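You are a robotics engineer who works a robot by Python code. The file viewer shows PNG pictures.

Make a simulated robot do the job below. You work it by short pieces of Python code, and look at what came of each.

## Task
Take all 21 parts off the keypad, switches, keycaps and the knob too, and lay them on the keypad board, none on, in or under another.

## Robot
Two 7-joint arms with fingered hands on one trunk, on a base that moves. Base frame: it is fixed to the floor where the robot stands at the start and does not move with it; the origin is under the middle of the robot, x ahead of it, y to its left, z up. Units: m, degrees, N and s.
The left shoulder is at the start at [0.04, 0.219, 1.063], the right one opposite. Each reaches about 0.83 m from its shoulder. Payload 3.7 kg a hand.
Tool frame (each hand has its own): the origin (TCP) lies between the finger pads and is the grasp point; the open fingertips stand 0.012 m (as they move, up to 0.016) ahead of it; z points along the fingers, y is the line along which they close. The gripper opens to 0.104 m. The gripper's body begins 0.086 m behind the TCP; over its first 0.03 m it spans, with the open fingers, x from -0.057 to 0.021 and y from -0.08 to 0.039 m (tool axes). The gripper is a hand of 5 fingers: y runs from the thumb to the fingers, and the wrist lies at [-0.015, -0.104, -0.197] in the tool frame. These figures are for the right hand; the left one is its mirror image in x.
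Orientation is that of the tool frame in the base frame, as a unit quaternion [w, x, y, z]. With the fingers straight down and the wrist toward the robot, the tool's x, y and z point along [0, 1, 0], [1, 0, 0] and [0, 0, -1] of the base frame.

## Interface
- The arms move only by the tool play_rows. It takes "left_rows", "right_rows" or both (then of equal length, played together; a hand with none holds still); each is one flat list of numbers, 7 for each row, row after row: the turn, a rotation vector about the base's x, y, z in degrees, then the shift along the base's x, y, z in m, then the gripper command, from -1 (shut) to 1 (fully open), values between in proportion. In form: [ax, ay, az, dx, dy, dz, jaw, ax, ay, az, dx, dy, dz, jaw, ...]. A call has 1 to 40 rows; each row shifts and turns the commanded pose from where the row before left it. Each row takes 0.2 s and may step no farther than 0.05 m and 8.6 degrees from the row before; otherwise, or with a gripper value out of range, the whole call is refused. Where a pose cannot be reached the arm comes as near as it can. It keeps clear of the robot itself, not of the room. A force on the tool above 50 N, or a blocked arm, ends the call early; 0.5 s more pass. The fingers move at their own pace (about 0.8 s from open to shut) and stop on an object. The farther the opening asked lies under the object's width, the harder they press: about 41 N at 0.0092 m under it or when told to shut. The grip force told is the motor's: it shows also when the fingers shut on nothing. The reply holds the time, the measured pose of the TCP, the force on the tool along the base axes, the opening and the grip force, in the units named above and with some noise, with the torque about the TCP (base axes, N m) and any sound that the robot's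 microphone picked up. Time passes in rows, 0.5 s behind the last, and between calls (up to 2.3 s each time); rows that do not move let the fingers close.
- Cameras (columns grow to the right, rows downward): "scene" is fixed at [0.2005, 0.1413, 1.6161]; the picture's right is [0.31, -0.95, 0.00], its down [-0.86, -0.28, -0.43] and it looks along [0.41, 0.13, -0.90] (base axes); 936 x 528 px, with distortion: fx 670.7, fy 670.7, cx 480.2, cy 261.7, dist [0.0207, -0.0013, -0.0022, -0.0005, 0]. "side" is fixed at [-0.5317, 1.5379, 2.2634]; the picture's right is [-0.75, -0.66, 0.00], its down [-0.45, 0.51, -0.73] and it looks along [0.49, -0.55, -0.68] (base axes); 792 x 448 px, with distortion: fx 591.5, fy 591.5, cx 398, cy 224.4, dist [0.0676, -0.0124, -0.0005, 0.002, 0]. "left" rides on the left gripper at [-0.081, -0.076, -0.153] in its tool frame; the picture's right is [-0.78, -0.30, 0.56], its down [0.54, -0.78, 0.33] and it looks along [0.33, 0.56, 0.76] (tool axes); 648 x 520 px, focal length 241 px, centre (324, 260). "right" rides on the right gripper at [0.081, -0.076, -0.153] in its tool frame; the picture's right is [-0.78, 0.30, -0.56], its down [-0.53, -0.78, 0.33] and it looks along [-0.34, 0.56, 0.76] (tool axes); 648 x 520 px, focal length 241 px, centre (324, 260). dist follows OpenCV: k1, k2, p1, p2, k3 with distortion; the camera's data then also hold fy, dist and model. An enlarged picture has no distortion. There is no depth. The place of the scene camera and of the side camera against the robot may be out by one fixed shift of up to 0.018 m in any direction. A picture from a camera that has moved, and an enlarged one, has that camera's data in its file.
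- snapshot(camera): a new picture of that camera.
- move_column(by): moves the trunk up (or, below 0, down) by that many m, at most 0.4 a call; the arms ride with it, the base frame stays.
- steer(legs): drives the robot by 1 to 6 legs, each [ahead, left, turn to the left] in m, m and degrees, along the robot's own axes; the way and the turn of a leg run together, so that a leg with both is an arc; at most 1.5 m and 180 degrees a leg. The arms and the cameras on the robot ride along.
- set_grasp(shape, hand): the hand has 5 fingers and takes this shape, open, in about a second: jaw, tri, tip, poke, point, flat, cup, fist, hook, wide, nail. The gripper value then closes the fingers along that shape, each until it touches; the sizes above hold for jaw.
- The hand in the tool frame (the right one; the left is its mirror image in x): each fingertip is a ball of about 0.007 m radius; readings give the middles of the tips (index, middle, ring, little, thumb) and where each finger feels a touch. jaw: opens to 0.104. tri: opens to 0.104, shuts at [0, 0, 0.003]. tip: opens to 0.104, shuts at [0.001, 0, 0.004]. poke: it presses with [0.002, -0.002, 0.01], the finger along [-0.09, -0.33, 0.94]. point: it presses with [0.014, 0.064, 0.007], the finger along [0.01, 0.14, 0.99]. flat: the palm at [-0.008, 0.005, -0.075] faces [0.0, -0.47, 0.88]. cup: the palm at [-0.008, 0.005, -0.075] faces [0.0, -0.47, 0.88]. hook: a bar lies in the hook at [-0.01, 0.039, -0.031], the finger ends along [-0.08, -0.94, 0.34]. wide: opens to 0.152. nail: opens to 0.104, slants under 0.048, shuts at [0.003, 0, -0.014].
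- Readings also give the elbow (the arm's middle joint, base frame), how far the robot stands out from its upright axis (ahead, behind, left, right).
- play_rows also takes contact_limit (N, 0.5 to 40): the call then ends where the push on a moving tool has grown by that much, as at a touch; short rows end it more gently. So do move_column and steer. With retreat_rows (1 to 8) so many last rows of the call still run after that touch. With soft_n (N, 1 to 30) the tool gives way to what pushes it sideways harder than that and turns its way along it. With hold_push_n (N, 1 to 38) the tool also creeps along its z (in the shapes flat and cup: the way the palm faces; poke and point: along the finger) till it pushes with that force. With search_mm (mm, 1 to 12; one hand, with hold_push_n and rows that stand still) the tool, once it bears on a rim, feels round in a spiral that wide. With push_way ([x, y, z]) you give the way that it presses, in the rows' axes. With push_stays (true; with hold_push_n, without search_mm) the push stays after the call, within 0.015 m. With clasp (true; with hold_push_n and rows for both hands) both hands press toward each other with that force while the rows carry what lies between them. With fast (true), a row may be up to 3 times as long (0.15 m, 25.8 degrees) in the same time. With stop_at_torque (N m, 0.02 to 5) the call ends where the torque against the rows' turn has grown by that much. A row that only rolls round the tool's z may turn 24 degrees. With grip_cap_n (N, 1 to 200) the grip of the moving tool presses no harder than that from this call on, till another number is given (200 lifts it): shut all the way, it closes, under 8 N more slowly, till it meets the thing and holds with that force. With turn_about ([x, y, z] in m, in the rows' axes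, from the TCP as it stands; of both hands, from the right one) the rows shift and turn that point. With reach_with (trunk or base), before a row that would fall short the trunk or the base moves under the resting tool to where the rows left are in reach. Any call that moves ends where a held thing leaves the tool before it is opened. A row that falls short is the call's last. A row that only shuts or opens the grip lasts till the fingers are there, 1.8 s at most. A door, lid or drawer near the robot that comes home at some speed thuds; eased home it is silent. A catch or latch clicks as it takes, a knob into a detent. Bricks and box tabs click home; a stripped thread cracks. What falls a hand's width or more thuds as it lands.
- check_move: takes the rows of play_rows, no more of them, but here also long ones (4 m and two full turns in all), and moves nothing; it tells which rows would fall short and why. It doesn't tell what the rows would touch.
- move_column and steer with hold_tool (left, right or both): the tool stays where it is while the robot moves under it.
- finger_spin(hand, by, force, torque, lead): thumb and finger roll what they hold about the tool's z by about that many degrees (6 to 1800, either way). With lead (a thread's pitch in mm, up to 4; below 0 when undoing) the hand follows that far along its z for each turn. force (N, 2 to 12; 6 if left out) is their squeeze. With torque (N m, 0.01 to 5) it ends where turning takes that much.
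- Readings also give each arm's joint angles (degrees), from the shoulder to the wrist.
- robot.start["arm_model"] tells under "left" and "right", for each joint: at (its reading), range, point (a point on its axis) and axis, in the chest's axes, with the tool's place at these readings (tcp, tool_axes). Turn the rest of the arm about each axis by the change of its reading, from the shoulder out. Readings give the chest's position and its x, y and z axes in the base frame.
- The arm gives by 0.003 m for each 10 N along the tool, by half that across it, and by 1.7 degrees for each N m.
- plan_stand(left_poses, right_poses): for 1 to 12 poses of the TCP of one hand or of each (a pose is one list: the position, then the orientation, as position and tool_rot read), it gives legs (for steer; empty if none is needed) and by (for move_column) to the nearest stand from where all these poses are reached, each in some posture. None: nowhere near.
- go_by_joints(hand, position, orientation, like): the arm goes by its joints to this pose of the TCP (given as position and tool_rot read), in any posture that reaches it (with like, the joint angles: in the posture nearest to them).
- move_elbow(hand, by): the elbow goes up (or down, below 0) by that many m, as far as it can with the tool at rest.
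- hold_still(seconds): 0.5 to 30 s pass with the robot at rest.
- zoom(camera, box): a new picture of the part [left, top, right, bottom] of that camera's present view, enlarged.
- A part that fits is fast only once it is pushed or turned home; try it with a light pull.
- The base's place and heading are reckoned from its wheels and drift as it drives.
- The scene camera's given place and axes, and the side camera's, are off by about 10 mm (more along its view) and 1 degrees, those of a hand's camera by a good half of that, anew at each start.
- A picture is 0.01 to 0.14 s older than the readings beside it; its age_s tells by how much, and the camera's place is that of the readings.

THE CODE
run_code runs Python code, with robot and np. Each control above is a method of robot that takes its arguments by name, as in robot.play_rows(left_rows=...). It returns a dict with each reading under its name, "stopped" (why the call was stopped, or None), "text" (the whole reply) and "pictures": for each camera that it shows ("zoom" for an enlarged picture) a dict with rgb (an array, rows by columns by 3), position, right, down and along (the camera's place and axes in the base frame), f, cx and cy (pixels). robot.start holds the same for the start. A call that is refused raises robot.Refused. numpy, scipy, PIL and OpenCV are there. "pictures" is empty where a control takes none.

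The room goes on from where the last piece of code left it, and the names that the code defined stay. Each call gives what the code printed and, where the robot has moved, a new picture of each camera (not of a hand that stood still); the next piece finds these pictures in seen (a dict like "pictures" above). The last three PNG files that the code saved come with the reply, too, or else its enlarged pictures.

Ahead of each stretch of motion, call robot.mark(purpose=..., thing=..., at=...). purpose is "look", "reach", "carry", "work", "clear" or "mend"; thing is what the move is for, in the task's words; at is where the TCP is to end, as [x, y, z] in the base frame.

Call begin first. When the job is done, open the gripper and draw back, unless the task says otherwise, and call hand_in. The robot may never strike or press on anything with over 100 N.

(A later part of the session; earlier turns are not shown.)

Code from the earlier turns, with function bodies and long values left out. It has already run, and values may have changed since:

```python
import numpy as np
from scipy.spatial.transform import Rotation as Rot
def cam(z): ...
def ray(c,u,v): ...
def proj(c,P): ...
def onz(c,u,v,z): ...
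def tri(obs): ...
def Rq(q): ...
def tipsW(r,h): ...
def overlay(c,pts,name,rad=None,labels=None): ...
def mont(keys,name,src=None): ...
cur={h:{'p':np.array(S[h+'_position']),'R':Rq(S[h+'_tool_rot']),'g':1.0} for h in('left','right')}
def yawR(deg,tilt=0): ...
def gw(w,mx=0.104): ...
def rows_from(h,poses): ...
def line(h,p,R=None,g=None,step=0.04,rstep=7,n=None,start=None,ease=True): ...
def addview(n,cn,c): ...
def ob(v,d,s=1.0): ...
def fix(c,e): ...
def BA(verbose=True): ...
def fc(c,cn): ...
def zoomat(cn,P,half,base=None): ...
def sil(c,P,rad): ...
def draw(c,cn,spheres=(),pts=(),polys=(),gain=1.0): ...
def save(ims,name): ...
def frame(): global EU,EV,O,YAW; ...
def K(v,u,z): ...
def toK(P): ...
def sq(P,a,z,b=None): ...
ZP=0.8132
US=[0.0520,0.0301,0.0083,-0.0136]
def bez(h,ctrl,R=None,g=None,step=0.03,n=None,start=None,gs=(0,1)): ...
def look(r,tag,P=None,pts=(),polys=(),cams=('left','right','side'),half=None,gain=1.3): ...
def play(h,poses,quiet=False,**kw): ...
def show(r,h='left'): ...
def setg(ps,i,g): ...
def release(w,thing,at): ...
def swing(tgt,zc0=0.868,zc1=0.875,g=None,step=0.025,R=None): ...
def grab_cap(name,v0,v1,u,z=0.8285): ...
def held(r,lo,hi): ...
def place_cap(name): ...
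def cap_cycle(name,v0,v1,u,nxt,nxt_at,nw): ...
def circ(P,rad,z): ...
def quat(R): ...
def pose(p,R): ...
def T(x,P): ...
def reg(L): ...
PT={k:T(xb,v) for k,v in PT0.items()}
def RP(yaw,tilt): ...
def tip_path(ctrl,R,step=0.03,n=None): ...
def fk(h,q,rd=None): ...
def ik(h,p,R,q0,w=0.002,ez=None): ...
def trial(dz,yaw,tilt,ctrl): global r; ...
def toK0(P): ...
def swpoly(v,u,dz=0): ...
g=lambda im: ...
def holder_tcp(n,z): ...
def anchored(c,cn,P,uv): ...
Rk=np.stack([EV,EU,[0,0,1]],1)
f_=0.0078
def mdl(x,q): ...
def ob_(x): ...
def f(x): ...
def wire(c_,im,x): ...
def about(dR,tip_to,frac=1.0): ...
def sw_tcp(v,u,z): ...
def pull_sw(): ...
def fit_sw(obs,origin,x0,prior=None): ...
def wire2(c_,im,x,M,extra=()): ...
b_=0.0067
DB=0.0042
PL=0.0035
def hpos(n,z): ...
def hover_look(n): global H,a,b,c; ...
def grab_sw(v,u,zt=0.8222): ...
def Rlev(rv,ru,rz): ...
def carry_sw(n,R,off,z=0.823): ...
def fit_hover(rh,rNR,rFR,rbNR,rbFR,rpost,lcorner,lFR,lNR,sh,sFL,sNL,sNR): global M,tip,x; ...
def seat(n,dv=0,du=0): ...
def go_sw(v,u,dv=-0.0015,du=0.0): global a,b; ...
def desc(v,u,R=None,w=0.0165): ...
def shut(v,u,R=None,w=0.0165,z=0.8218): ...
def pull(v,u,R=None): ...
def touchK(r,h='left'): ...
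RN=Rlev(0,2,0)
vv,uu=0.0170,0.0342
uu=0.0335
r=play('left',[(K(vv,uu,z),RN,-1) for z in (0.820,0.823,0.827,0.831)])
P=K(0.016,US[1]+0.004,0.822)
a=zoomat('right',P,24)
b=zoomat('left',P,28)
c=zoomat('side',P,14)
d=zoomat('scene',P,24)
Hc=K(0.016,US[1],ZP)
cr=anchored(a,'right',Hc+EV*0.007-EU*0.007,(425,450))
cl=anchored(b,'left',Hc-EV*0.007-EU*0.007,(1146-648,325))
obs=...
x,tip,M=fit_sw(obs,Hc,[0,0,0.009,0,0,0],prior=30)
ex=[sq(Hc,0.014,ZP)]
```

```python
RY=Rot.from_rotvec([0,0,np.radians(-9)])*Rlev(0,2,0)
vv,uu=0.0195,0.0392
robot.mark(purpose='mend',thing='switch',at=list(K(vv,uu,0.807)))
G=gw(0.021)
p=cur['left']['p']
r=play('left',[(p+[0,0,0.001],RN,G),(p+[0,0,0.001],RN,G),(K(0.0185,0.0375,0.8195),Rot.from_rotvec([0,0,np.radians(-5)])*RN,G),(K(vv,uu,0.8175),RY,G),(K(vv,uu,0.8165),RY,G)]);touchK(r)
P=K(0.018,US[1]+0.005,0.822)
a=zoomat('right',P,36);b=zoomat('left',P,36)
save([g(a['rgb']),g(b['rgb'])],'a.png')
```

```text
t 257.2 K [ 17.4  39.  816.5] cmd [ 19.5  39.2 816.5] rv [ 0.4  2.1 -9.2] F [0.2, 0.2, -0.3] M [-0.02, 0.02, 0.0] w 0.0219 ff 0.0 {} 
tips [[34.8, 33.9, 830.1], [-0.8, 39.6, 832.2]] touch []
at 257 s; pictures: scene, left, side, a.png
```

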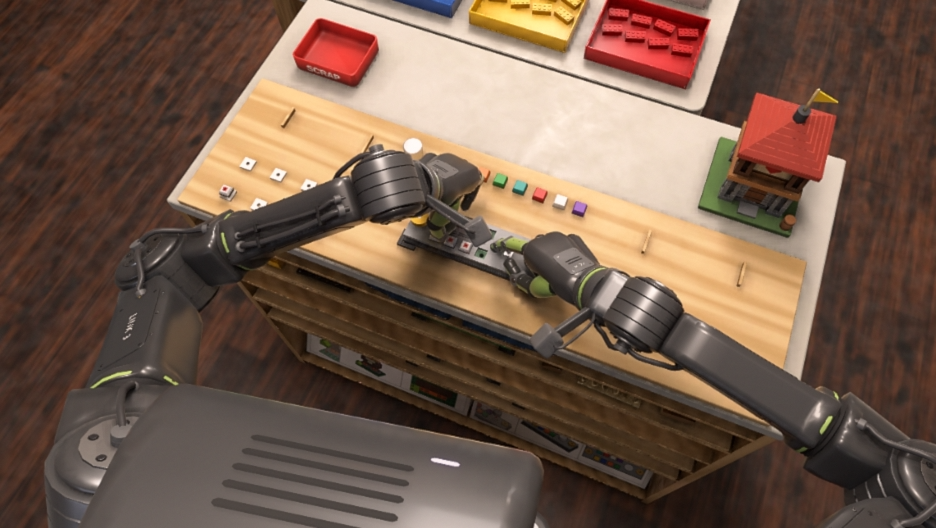

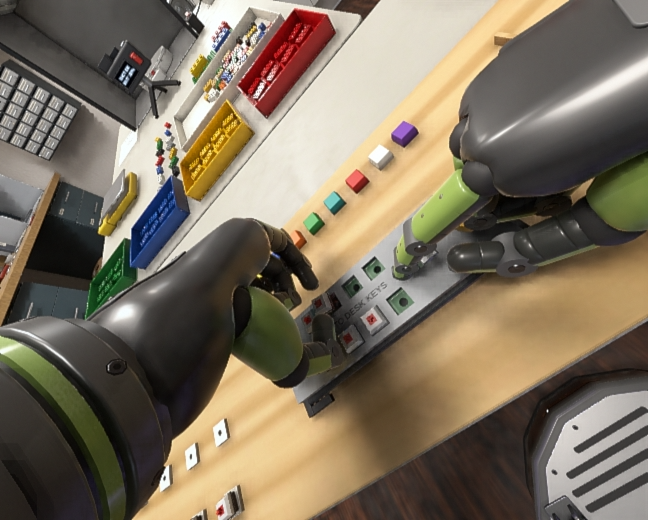

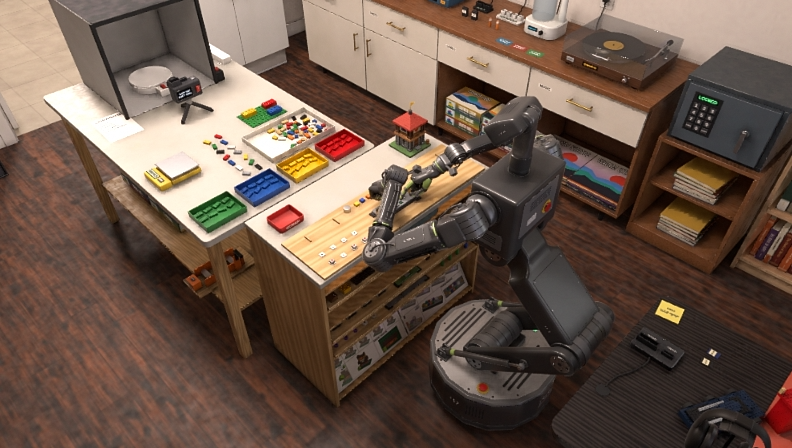

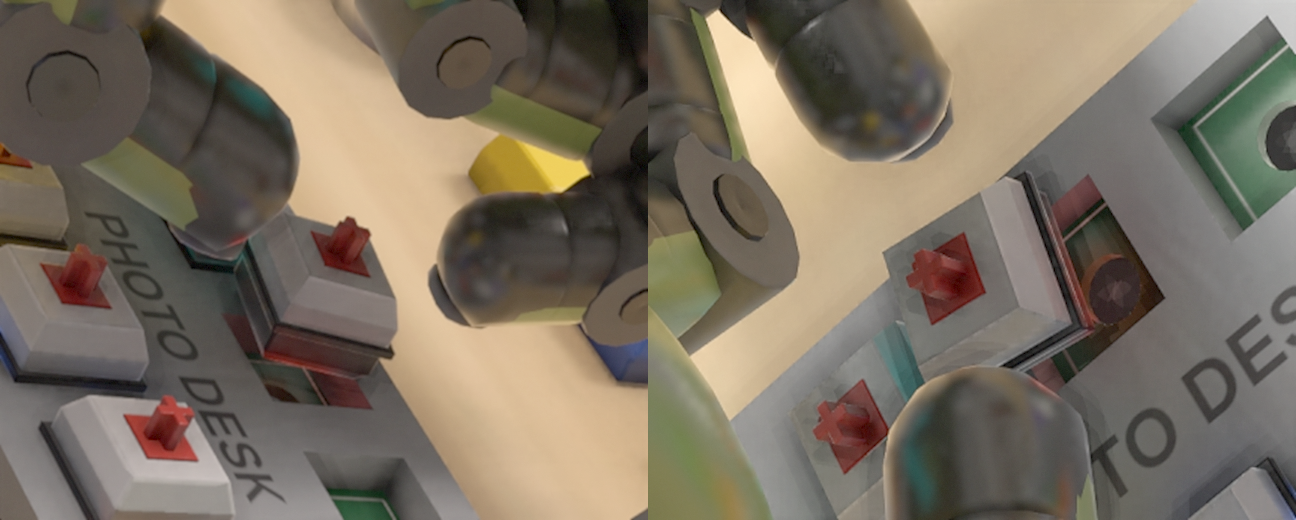

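```python
vv,uu=0.0207,0.040
r=play('left',[(K(vv,uu,z),RY,G) for z in (0.814,0.811,0.809,0.8075,0.8068)],contact_limit=3);touchK(r)
z=cur['left']['p'][2]
if z<0.8092:
    r=play('left',[(K(vv,uu,z),RY,gw(0.016))]+[(K(vv,uu,z),RY,-1)]*3,grip_cap_n=7)
    if r['stopped']:
        r=play('left',[(K(vv,uu,z),RY,-1)]*3,grip_cap_n=7)
    touchK(r)
a=zoomat('right',P,36);b=zoomat('left',P,36)
save([g(a['rgb']),g(b['rgb'])],'a.png')
```

```text
t 258.7 K [ 20.5  40.1 806.8] cmd [ 20.7  40.  806.8] rv [ 0.3  2.2 -9.2] F [0.2, -0.2, 0.2] M [0.0, 0.03, 0.0] w 0.0219 ff 0.0 {'left_touch': [None, None, None, None, [-0.0057, -0.0282, -0.0115]]} 
tips [[37.9, 34.9, 820.4], [2.4, 40.7, 822.5]] touch [(4, [-7.8, 38.8, 819.4])]
t 260.6 K [ 20.3  39.6 807.2] cmd [ 20.7  40.  806.8] rv [ 0.2  2.1 -9.2] F [-0.5, -0.2, 1.2] M [-0.01, -0.04, 0.01] w 0.0072 ff 6.9 {'left_touch': [[-0.0044, 0.0044, -0.0139], None, None, None, [-0.003, -0.0064, -0.0147]], 'heard': 'pop'} 
tips [[28.6, 34.7, 823.2], [11.1, 37.9, 824.5]] touch [(0, [24.5, 34.5, 820.9]), (4, [14.1, 37.6, 822.1])]
at 261 s; pictures: scene, left, side, a.png
```

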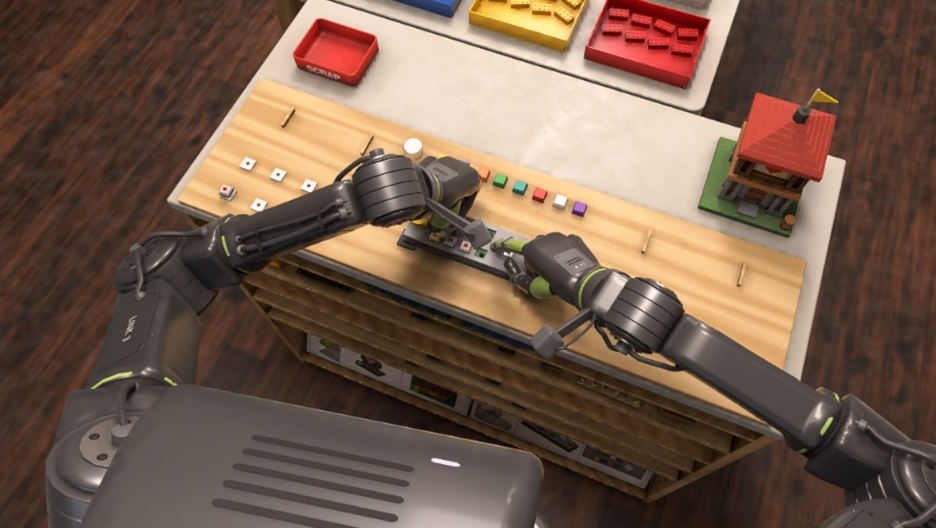

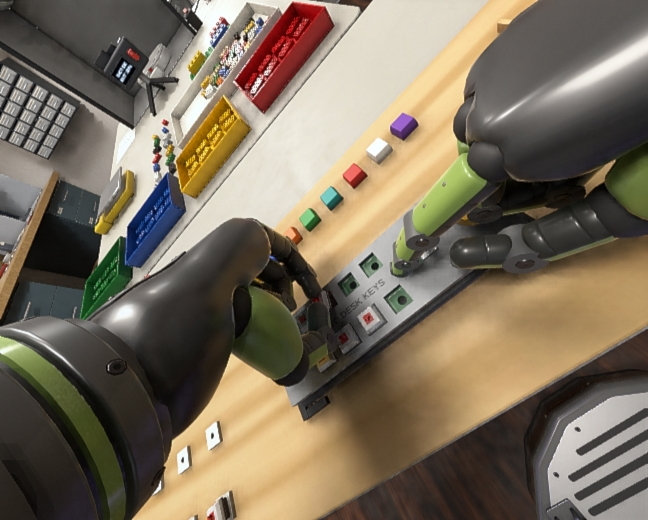

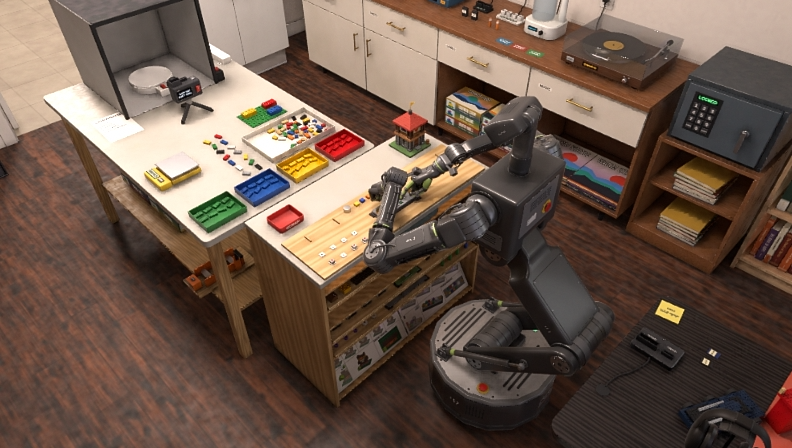

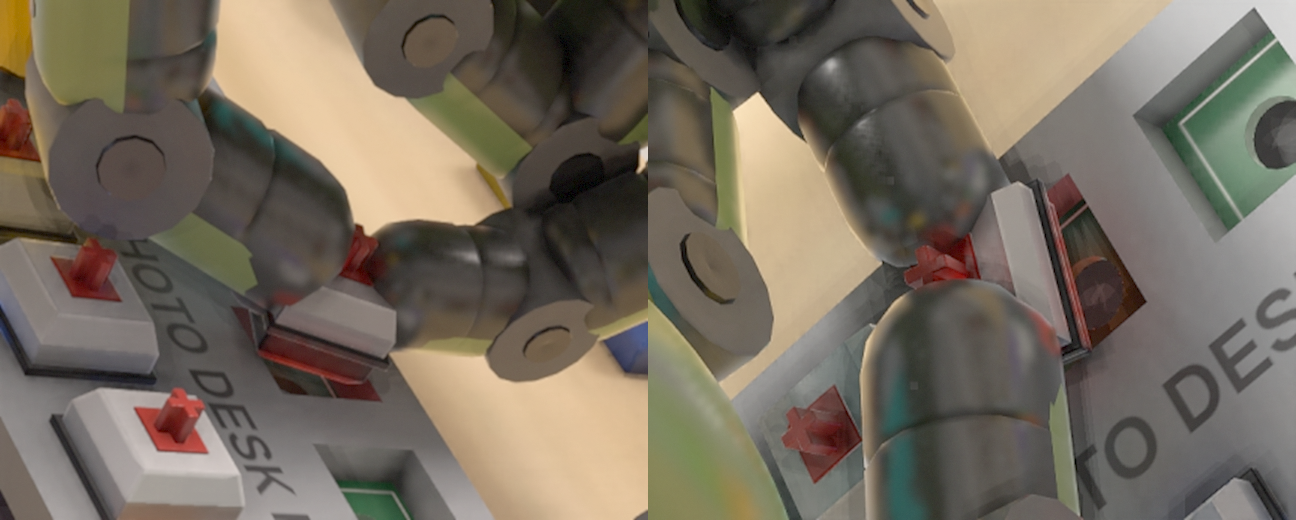

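```python
robot.mark(purpose='carry',thing='switch',at=list(PT['HN1']+[0,0,0.0]))
r=play('left',[(K(vv,uu,z),RY,-1) for z in (0.8085,0.811,0.815,0.821,0.828)]);touchK(r)
P=K(0.016,US[1]+0.005,0.826)
a=zoomat('right',P,44);b=zoomat('left',P,50)
save([g(a['rgb']),g(b['rgb'])],'a.png')
```

```text
t 262.1 K [ 18.9  40.9 829. ] cmd [ 20.7  40.  828. ] rv [ 0.2  2.1 -9.2] F [0.1, -0.2, -0.3] M [-0.01, -0.02, 0.02] w 0.0014 ff 4.7 {'left_touch': [[-0.0021, 0.0012, -0.0116], None, None, None, [-0.0018, -0.0034, -0.0105]]} 
tips [[23.8, 35.8, 843.8], [12.6, 38.3, 845.0]] touch [(0, [20.2, 38.6, 840.6]), (4, [15.7, 39.7, 839.6])]
at 262 s; pictures: scene, left, side, a.png
```

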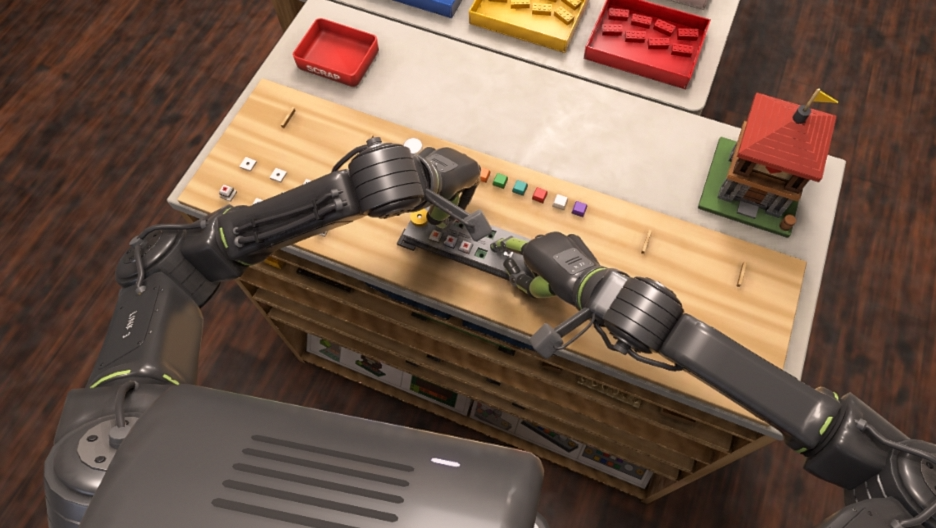

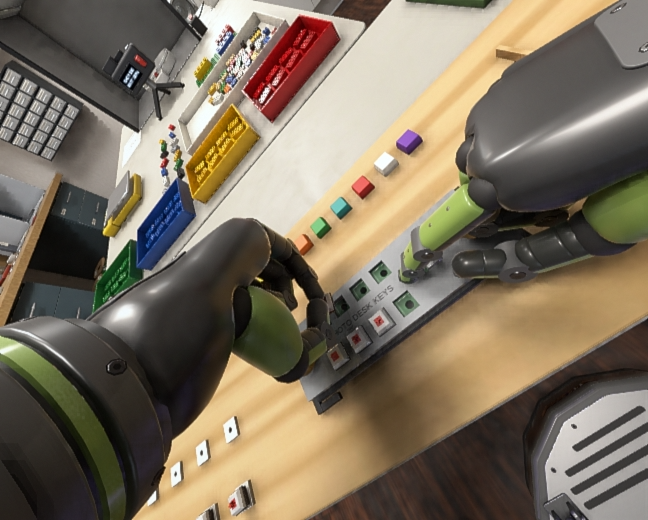

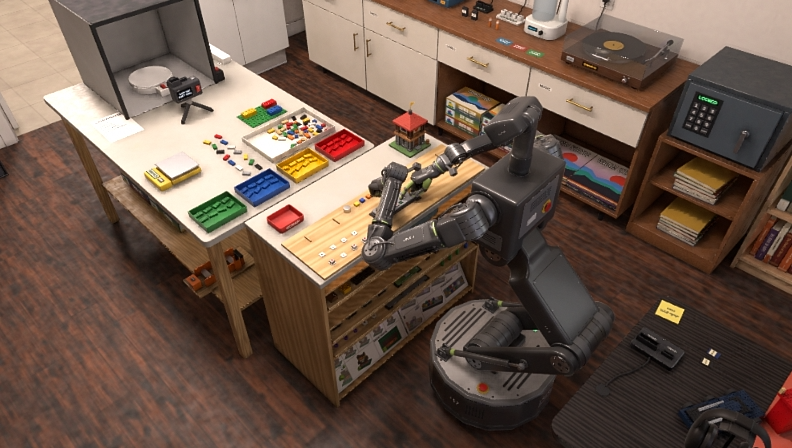

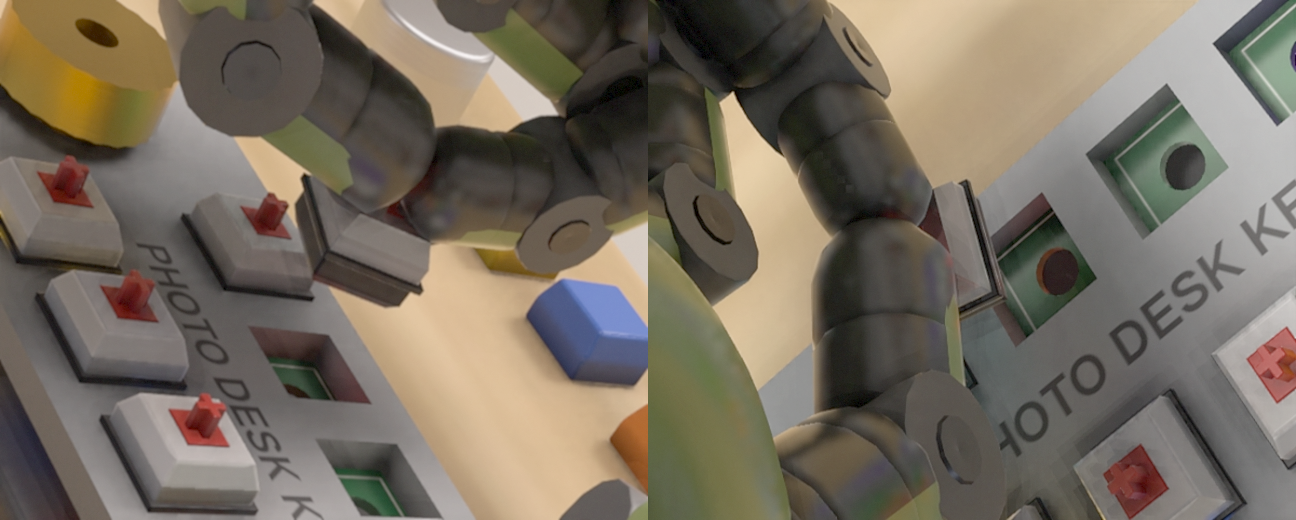

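```python
P=K(0.016,US[1]+0.006,0.826)
a=zoomat('right',P,26);b=zoomat('left',P,30)
save([g(a['rgb']),g(b['rgb'])],'a.png')
print(robot.snapshot(camera='left')['text'][:200])
```

```text
taken
at 262 s; pictures: a.png
```

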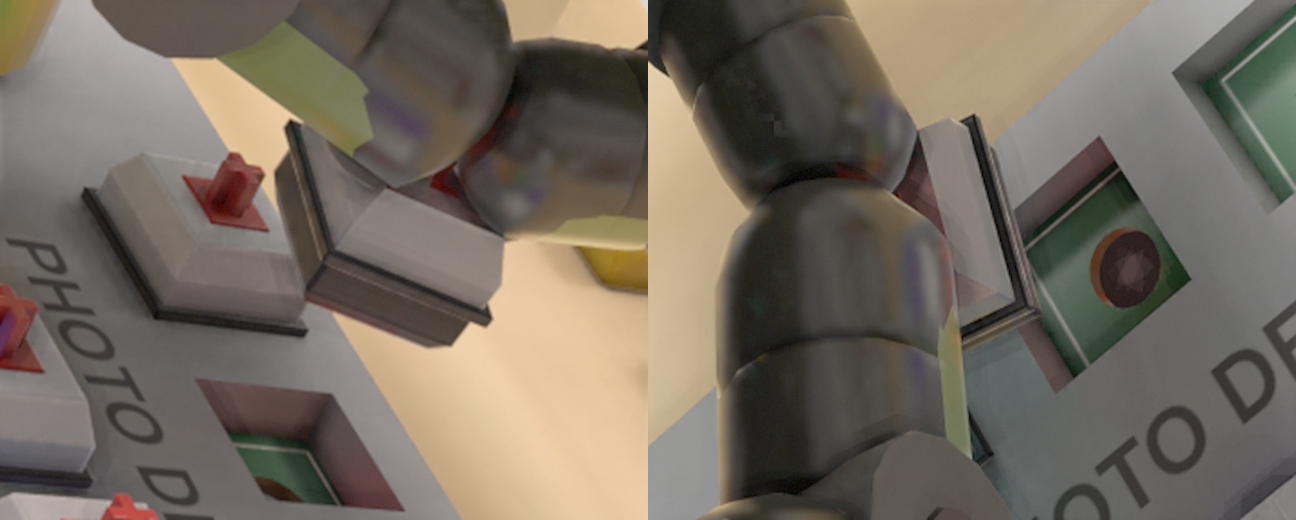

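```python
Hc=K(0.016,US[1],ZP)
cr=anchored(a,'right',Hc+EV*0.007-EU*0.007,(403,511));cl=anchored(b,'left',Hc-EV*0.007-EU*0.007,(1191-648,280))
obs=[(cr,(-f_,f_,0),(285,128),2),(cr,(-f_,-f_,0),(325,264),2),(cr,(f_,-f_,0),(488,327),2),(cr,(-b_,-b_,-DB),(306,298),3),(cr,(b_,-b_,-DB),(445,347),3),(cr,(-b_,b_,-DB),(275,172),4),
(cl,(f_,-f_,0.0008),(972-648,116),3),(cl,(-f_,-f_,0.0008),(1026-648,307),3)]
x,tip,M=fit_sw(obs,Hc,[0,0,0.018,0,0,0],prior=30)
ex=[sq(Hc,0.014,ZP)]
save([wire2(cr,a['rgb'],x,M,ex),wire2(cl,b['rgb'],x,M,ex)],'a.png')
print('stem top',toK(M(x,np.array([0,0,0.0102])))*1000,'post',toK(tip)*1000,'tcp',toK(np.array(r['left_position']))*1000)
```

```text
centre [-0.0312  3.5543 18.9243] rot [  5.5522   3.7809 -12.9065] post [-0.4503  4.3494 11.277 ] res [-0.  -1.6 -0.9 -0.3  0.4 -0.1 -0.9  0.1 -0.1  1.4 -0.9  2.  -0.4 -2.2  0.1 -1. ]
stem top [ 16.5239  32.6011 842.2546] post [ 15.5497  34.4494 824.477 ] tcp [ 18.9409  40.949  829.    ]
at 262 s; pictures: a.png
```

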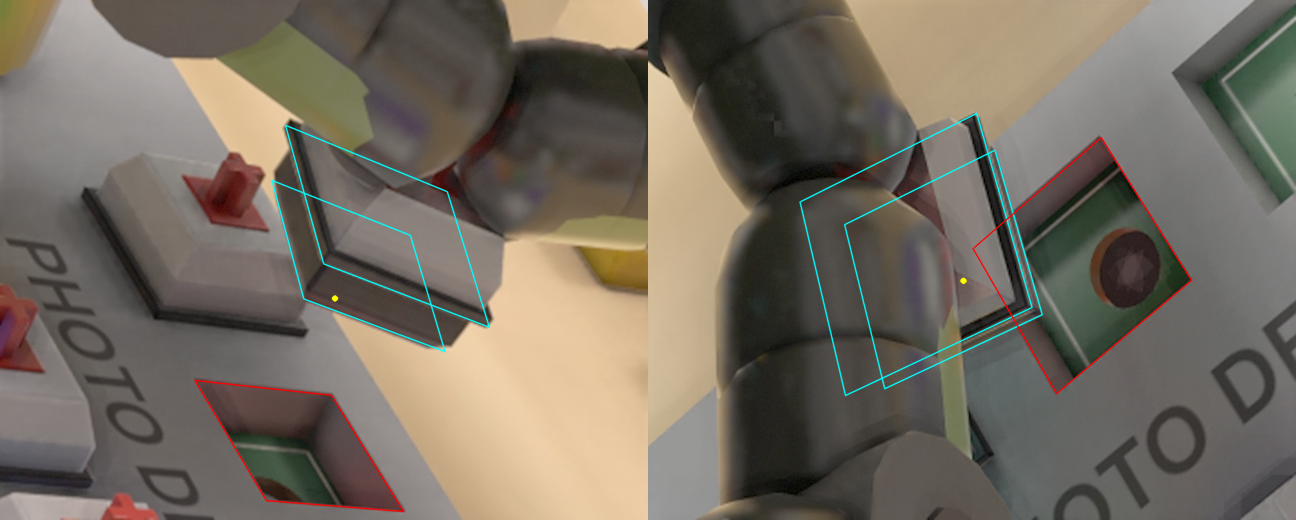

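```python
Rc=cur['left']['R']
dR=Rot.from_rotvec(Rk@np.radians([-5,-3.5,9]))
Rn=dR*Rc
off=dR.apply(Rk@np.array([-0.0024,-0.0039,-0.0045]))
H=PT['HF3'];print(toK(H)*1000,Rk.T@off*1000)
tg=H+[0,0,0.004]-off-EU*0.0
robot.mark(purpose='carry',thing='switch',at=list(tg-[0,0,0.007]))
ps=bez('left',[K(0.040,0.07,0.838),K(0.03,0.16,0.836),tg+[0,0,0.02],tg],R=Rn,n=9)
print(np.round([toK(p[0])*1000 for p in ps],0).tolist())
t=robot.check_move(left_rows=rows_from('left',ps))['text'].split('\n')[0];assert 'every row' in t,t
r=play('left',ps,grip_cap_n=3);touchK(r)
hover_look('HF3')
```

```text
[  0.2014 209.6069 796.98  ] [-1.4634 -4.5872 -4.2469]
[[26.0, 52.0, 831.0], [29.0, 71.0, 833.0], [30.0, 94.0, 834.0], [28.0, 119.0, 833.0], [23.0, 145.0, 832.0], [18.0, 169.0, 828.0], [11.0, 191.0, 823.0], [5.0, 207.0, 816.0], [2.0, 214.0, 805.0]]
t 263.2 K [ 27.8  67.8 831.5] cmd [ 27.8  67.8 831.5] rv [-0.5  1.2 -7.9] F [-0.2, -0.1, -0.4] M [0.04, -0.02, 0.02] w 0.0 ff 3.6 {} STOP stopped in row 4 (left hand): the held thing left the tool; the commanded pose is now the measured one
tips [[31.5, 63.1, 846.7], [20.9, 66.0, 847.3]] touch []
at 263 s; pictures: scene, left, side, a.png, b.png
```

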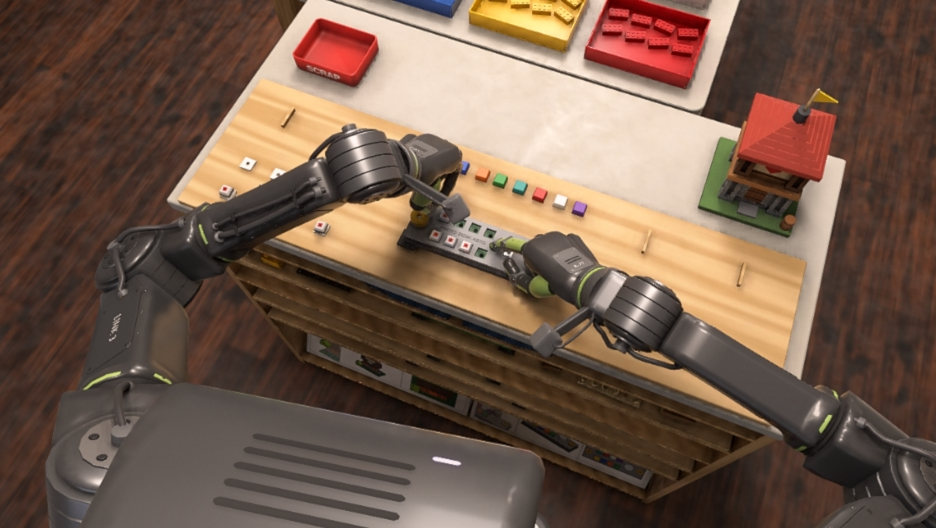

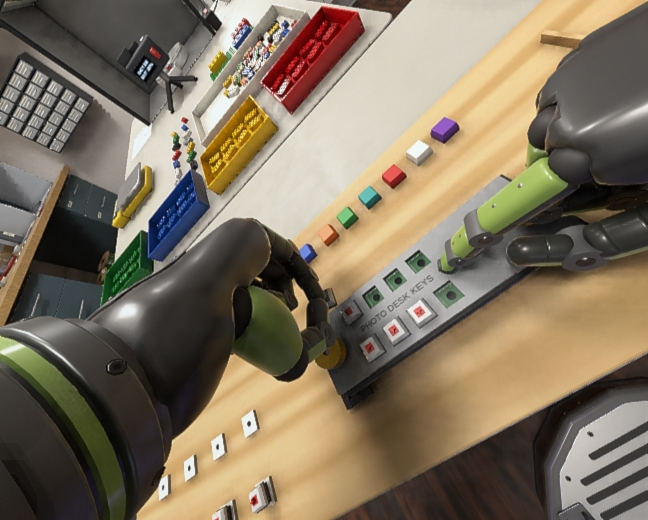

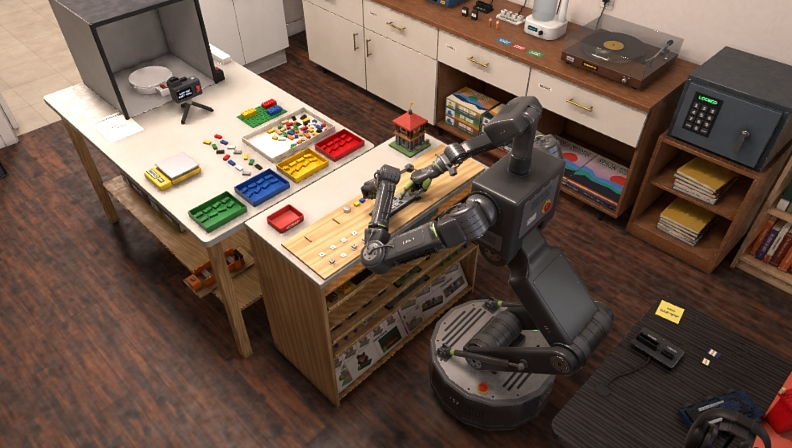

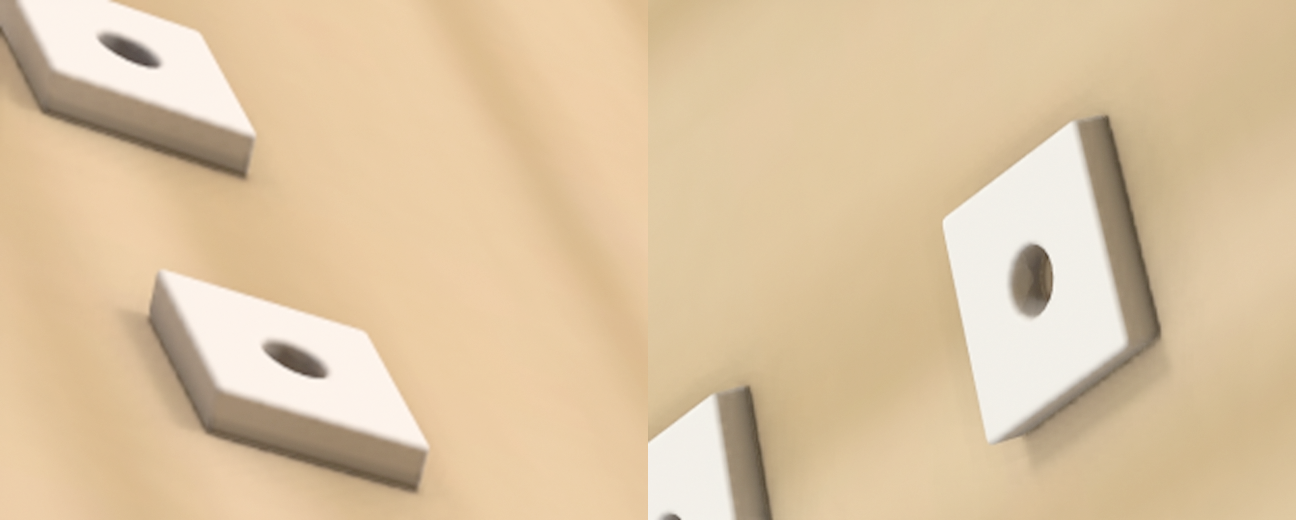

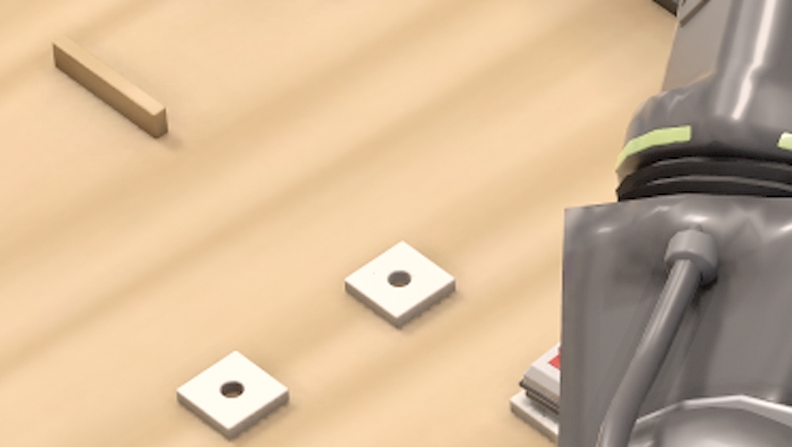

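```python
P=K(0.045,0.065,0.80)
a=zoomat('right',P,44);b=zoomat('left',P,44);c=zoomat('side',P,20);d=zoomat('scene',P,40)
save([g(a['rgb']),g(b['rgb'])],'a.png');save([g(c['rgb']),g(d['rgb'])],'b.png')
```

```text
at 263 s; pictures: a.png, b.png
```

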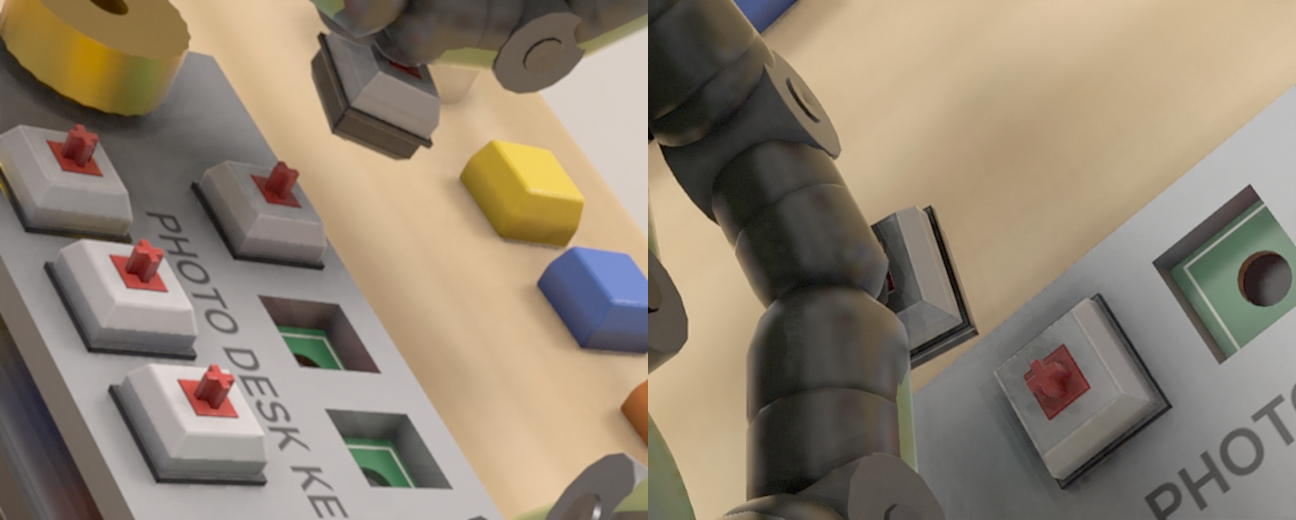

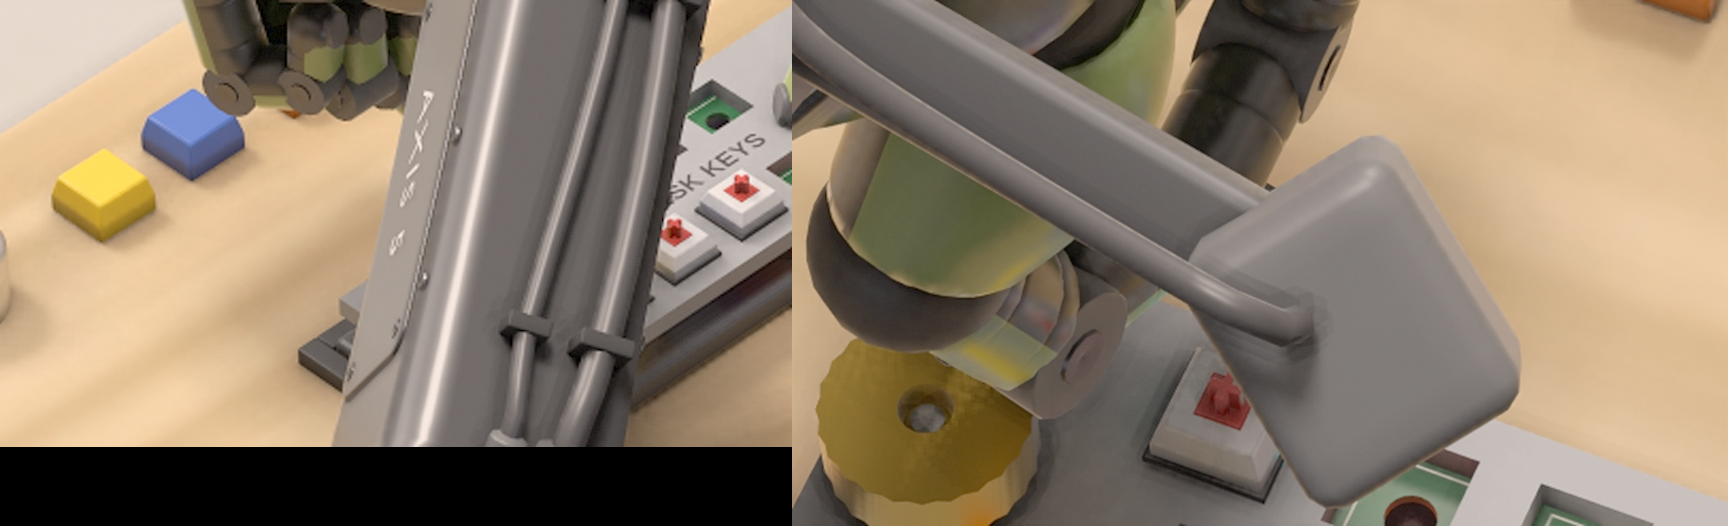

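```python
tg=H+[0,0,0.005]-off
ps=bez('left',[K(0.028,0.115,0.836),K(0.02,0.15,0.812),tg+[0,0,0.008]-EU*0.015,tg],R=Rn,n=6)
print(np.round([toK(p[0])*1000 for p in ps],0).tolist())
r=play('left',ps);touchK(r)
hover_look('HF3')
```

```text
[[27.0, 86.0, 832.0], [25.0, 112.0, 828.0], [19.0, 142.0, 822.0], [12.0, 171.0, 815.0], [5.0, 197.0, 811.0], [2.0, 214.0, 806.0]]
t 264.9 K [  2.1 214.2 807.7] cmd [  1.7 214.2 806.2] rv [-4.8 -1.7  0.2] F [0.0, 0.0, 0.3] M [0.0, -0.01, -0.04] w 0.0 ff 3.5 {} 
tips [[6.5, 211.8, 821.9], [-5.1, 214.2, 823.3]] touch []
at 269 s; pictures: scene, right, left, side, a.png, b.png
```

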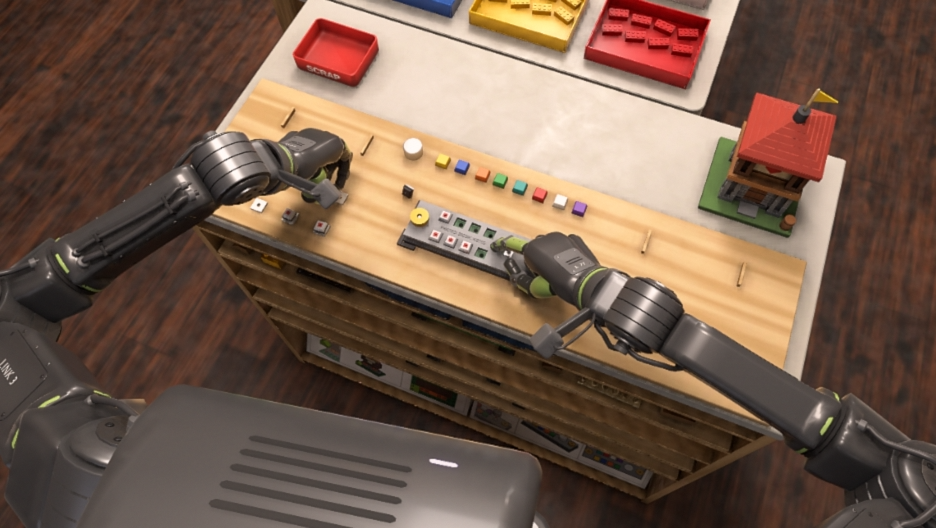

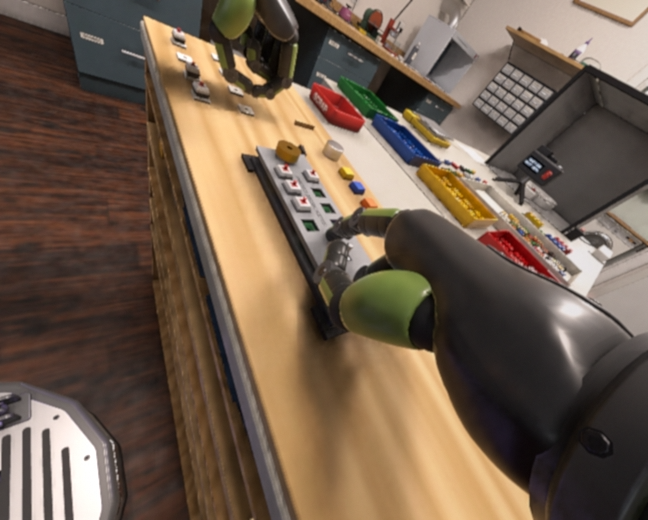

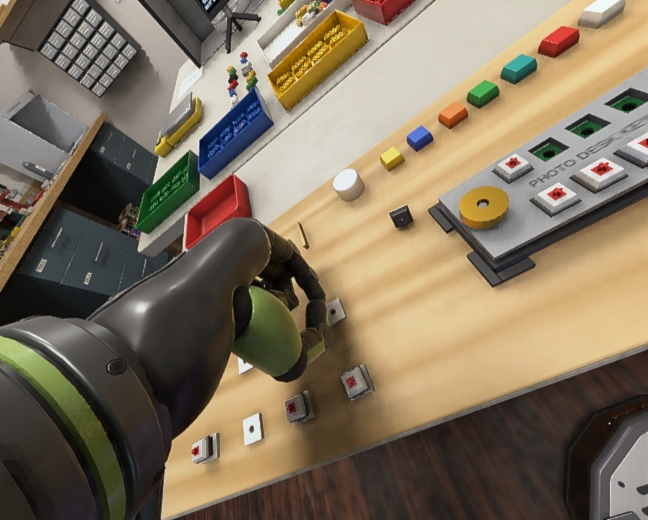

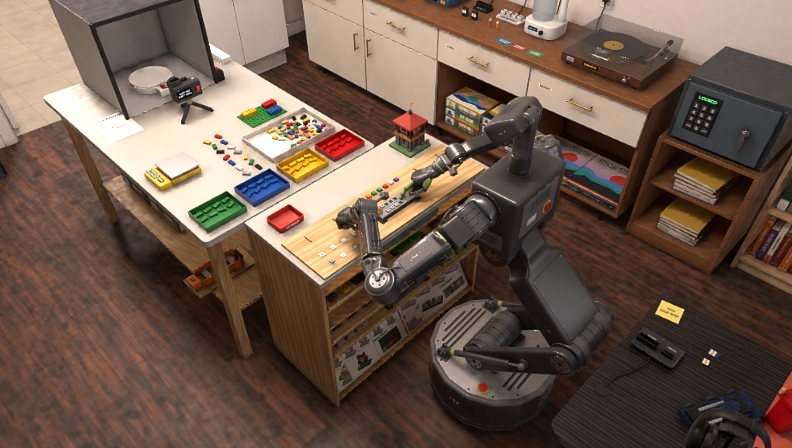

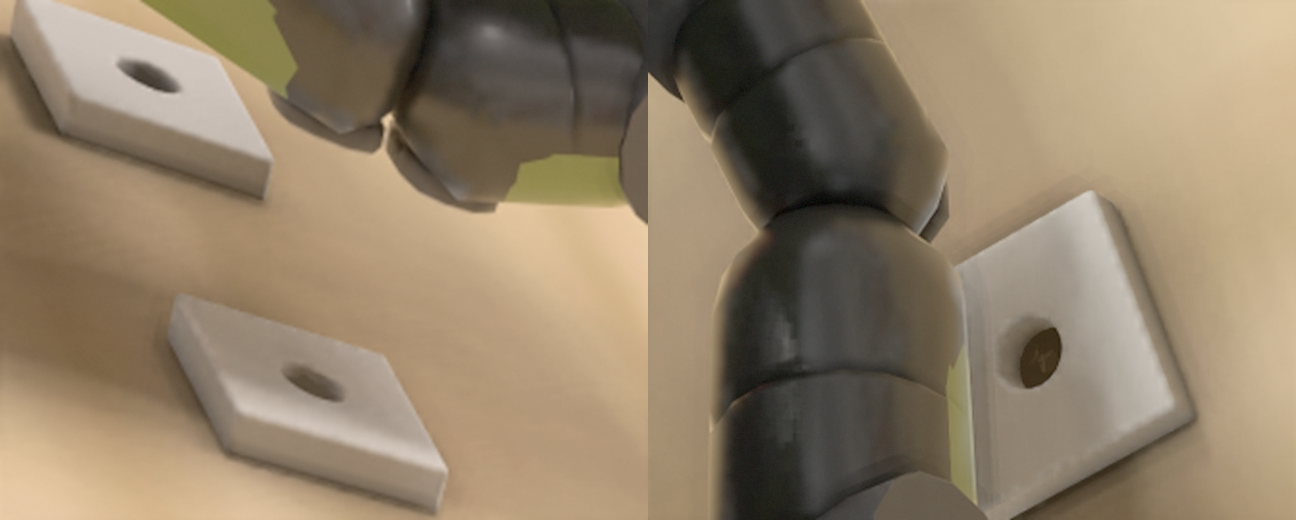

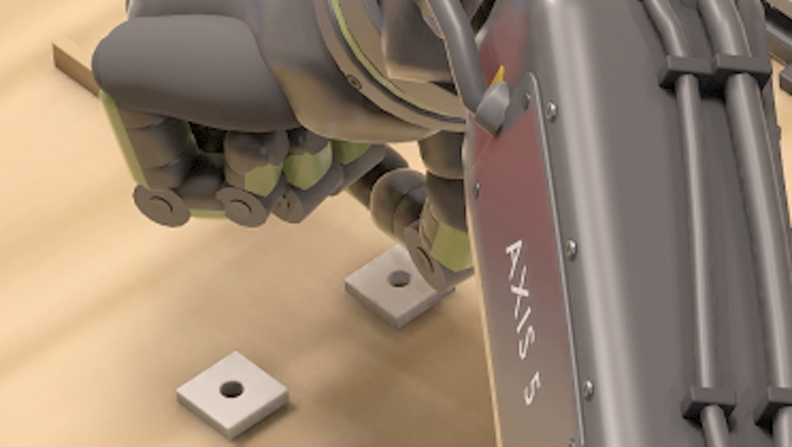

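```python
sc=robot.snapshot(camera='scene')['pictures']['scene']
Pf=onz(fc(sc,'scene'),408,191,0.80);print(toK(Pf)*1000)
a=zoomat('right',Pf,24);b=zoomat('left',Pf,24);c=zoomat('side',Pf,14);d=zoomat('scene',Pf,26)
save([g(a['rgb']),g(b['rgb'])],'a.png');save([g(c['rgb']),g(d['rgb'])],'b.png')
```

```text
[ 43.766  126.7328 800.    ]
at 277 s; pictures: a.png, b.png
```

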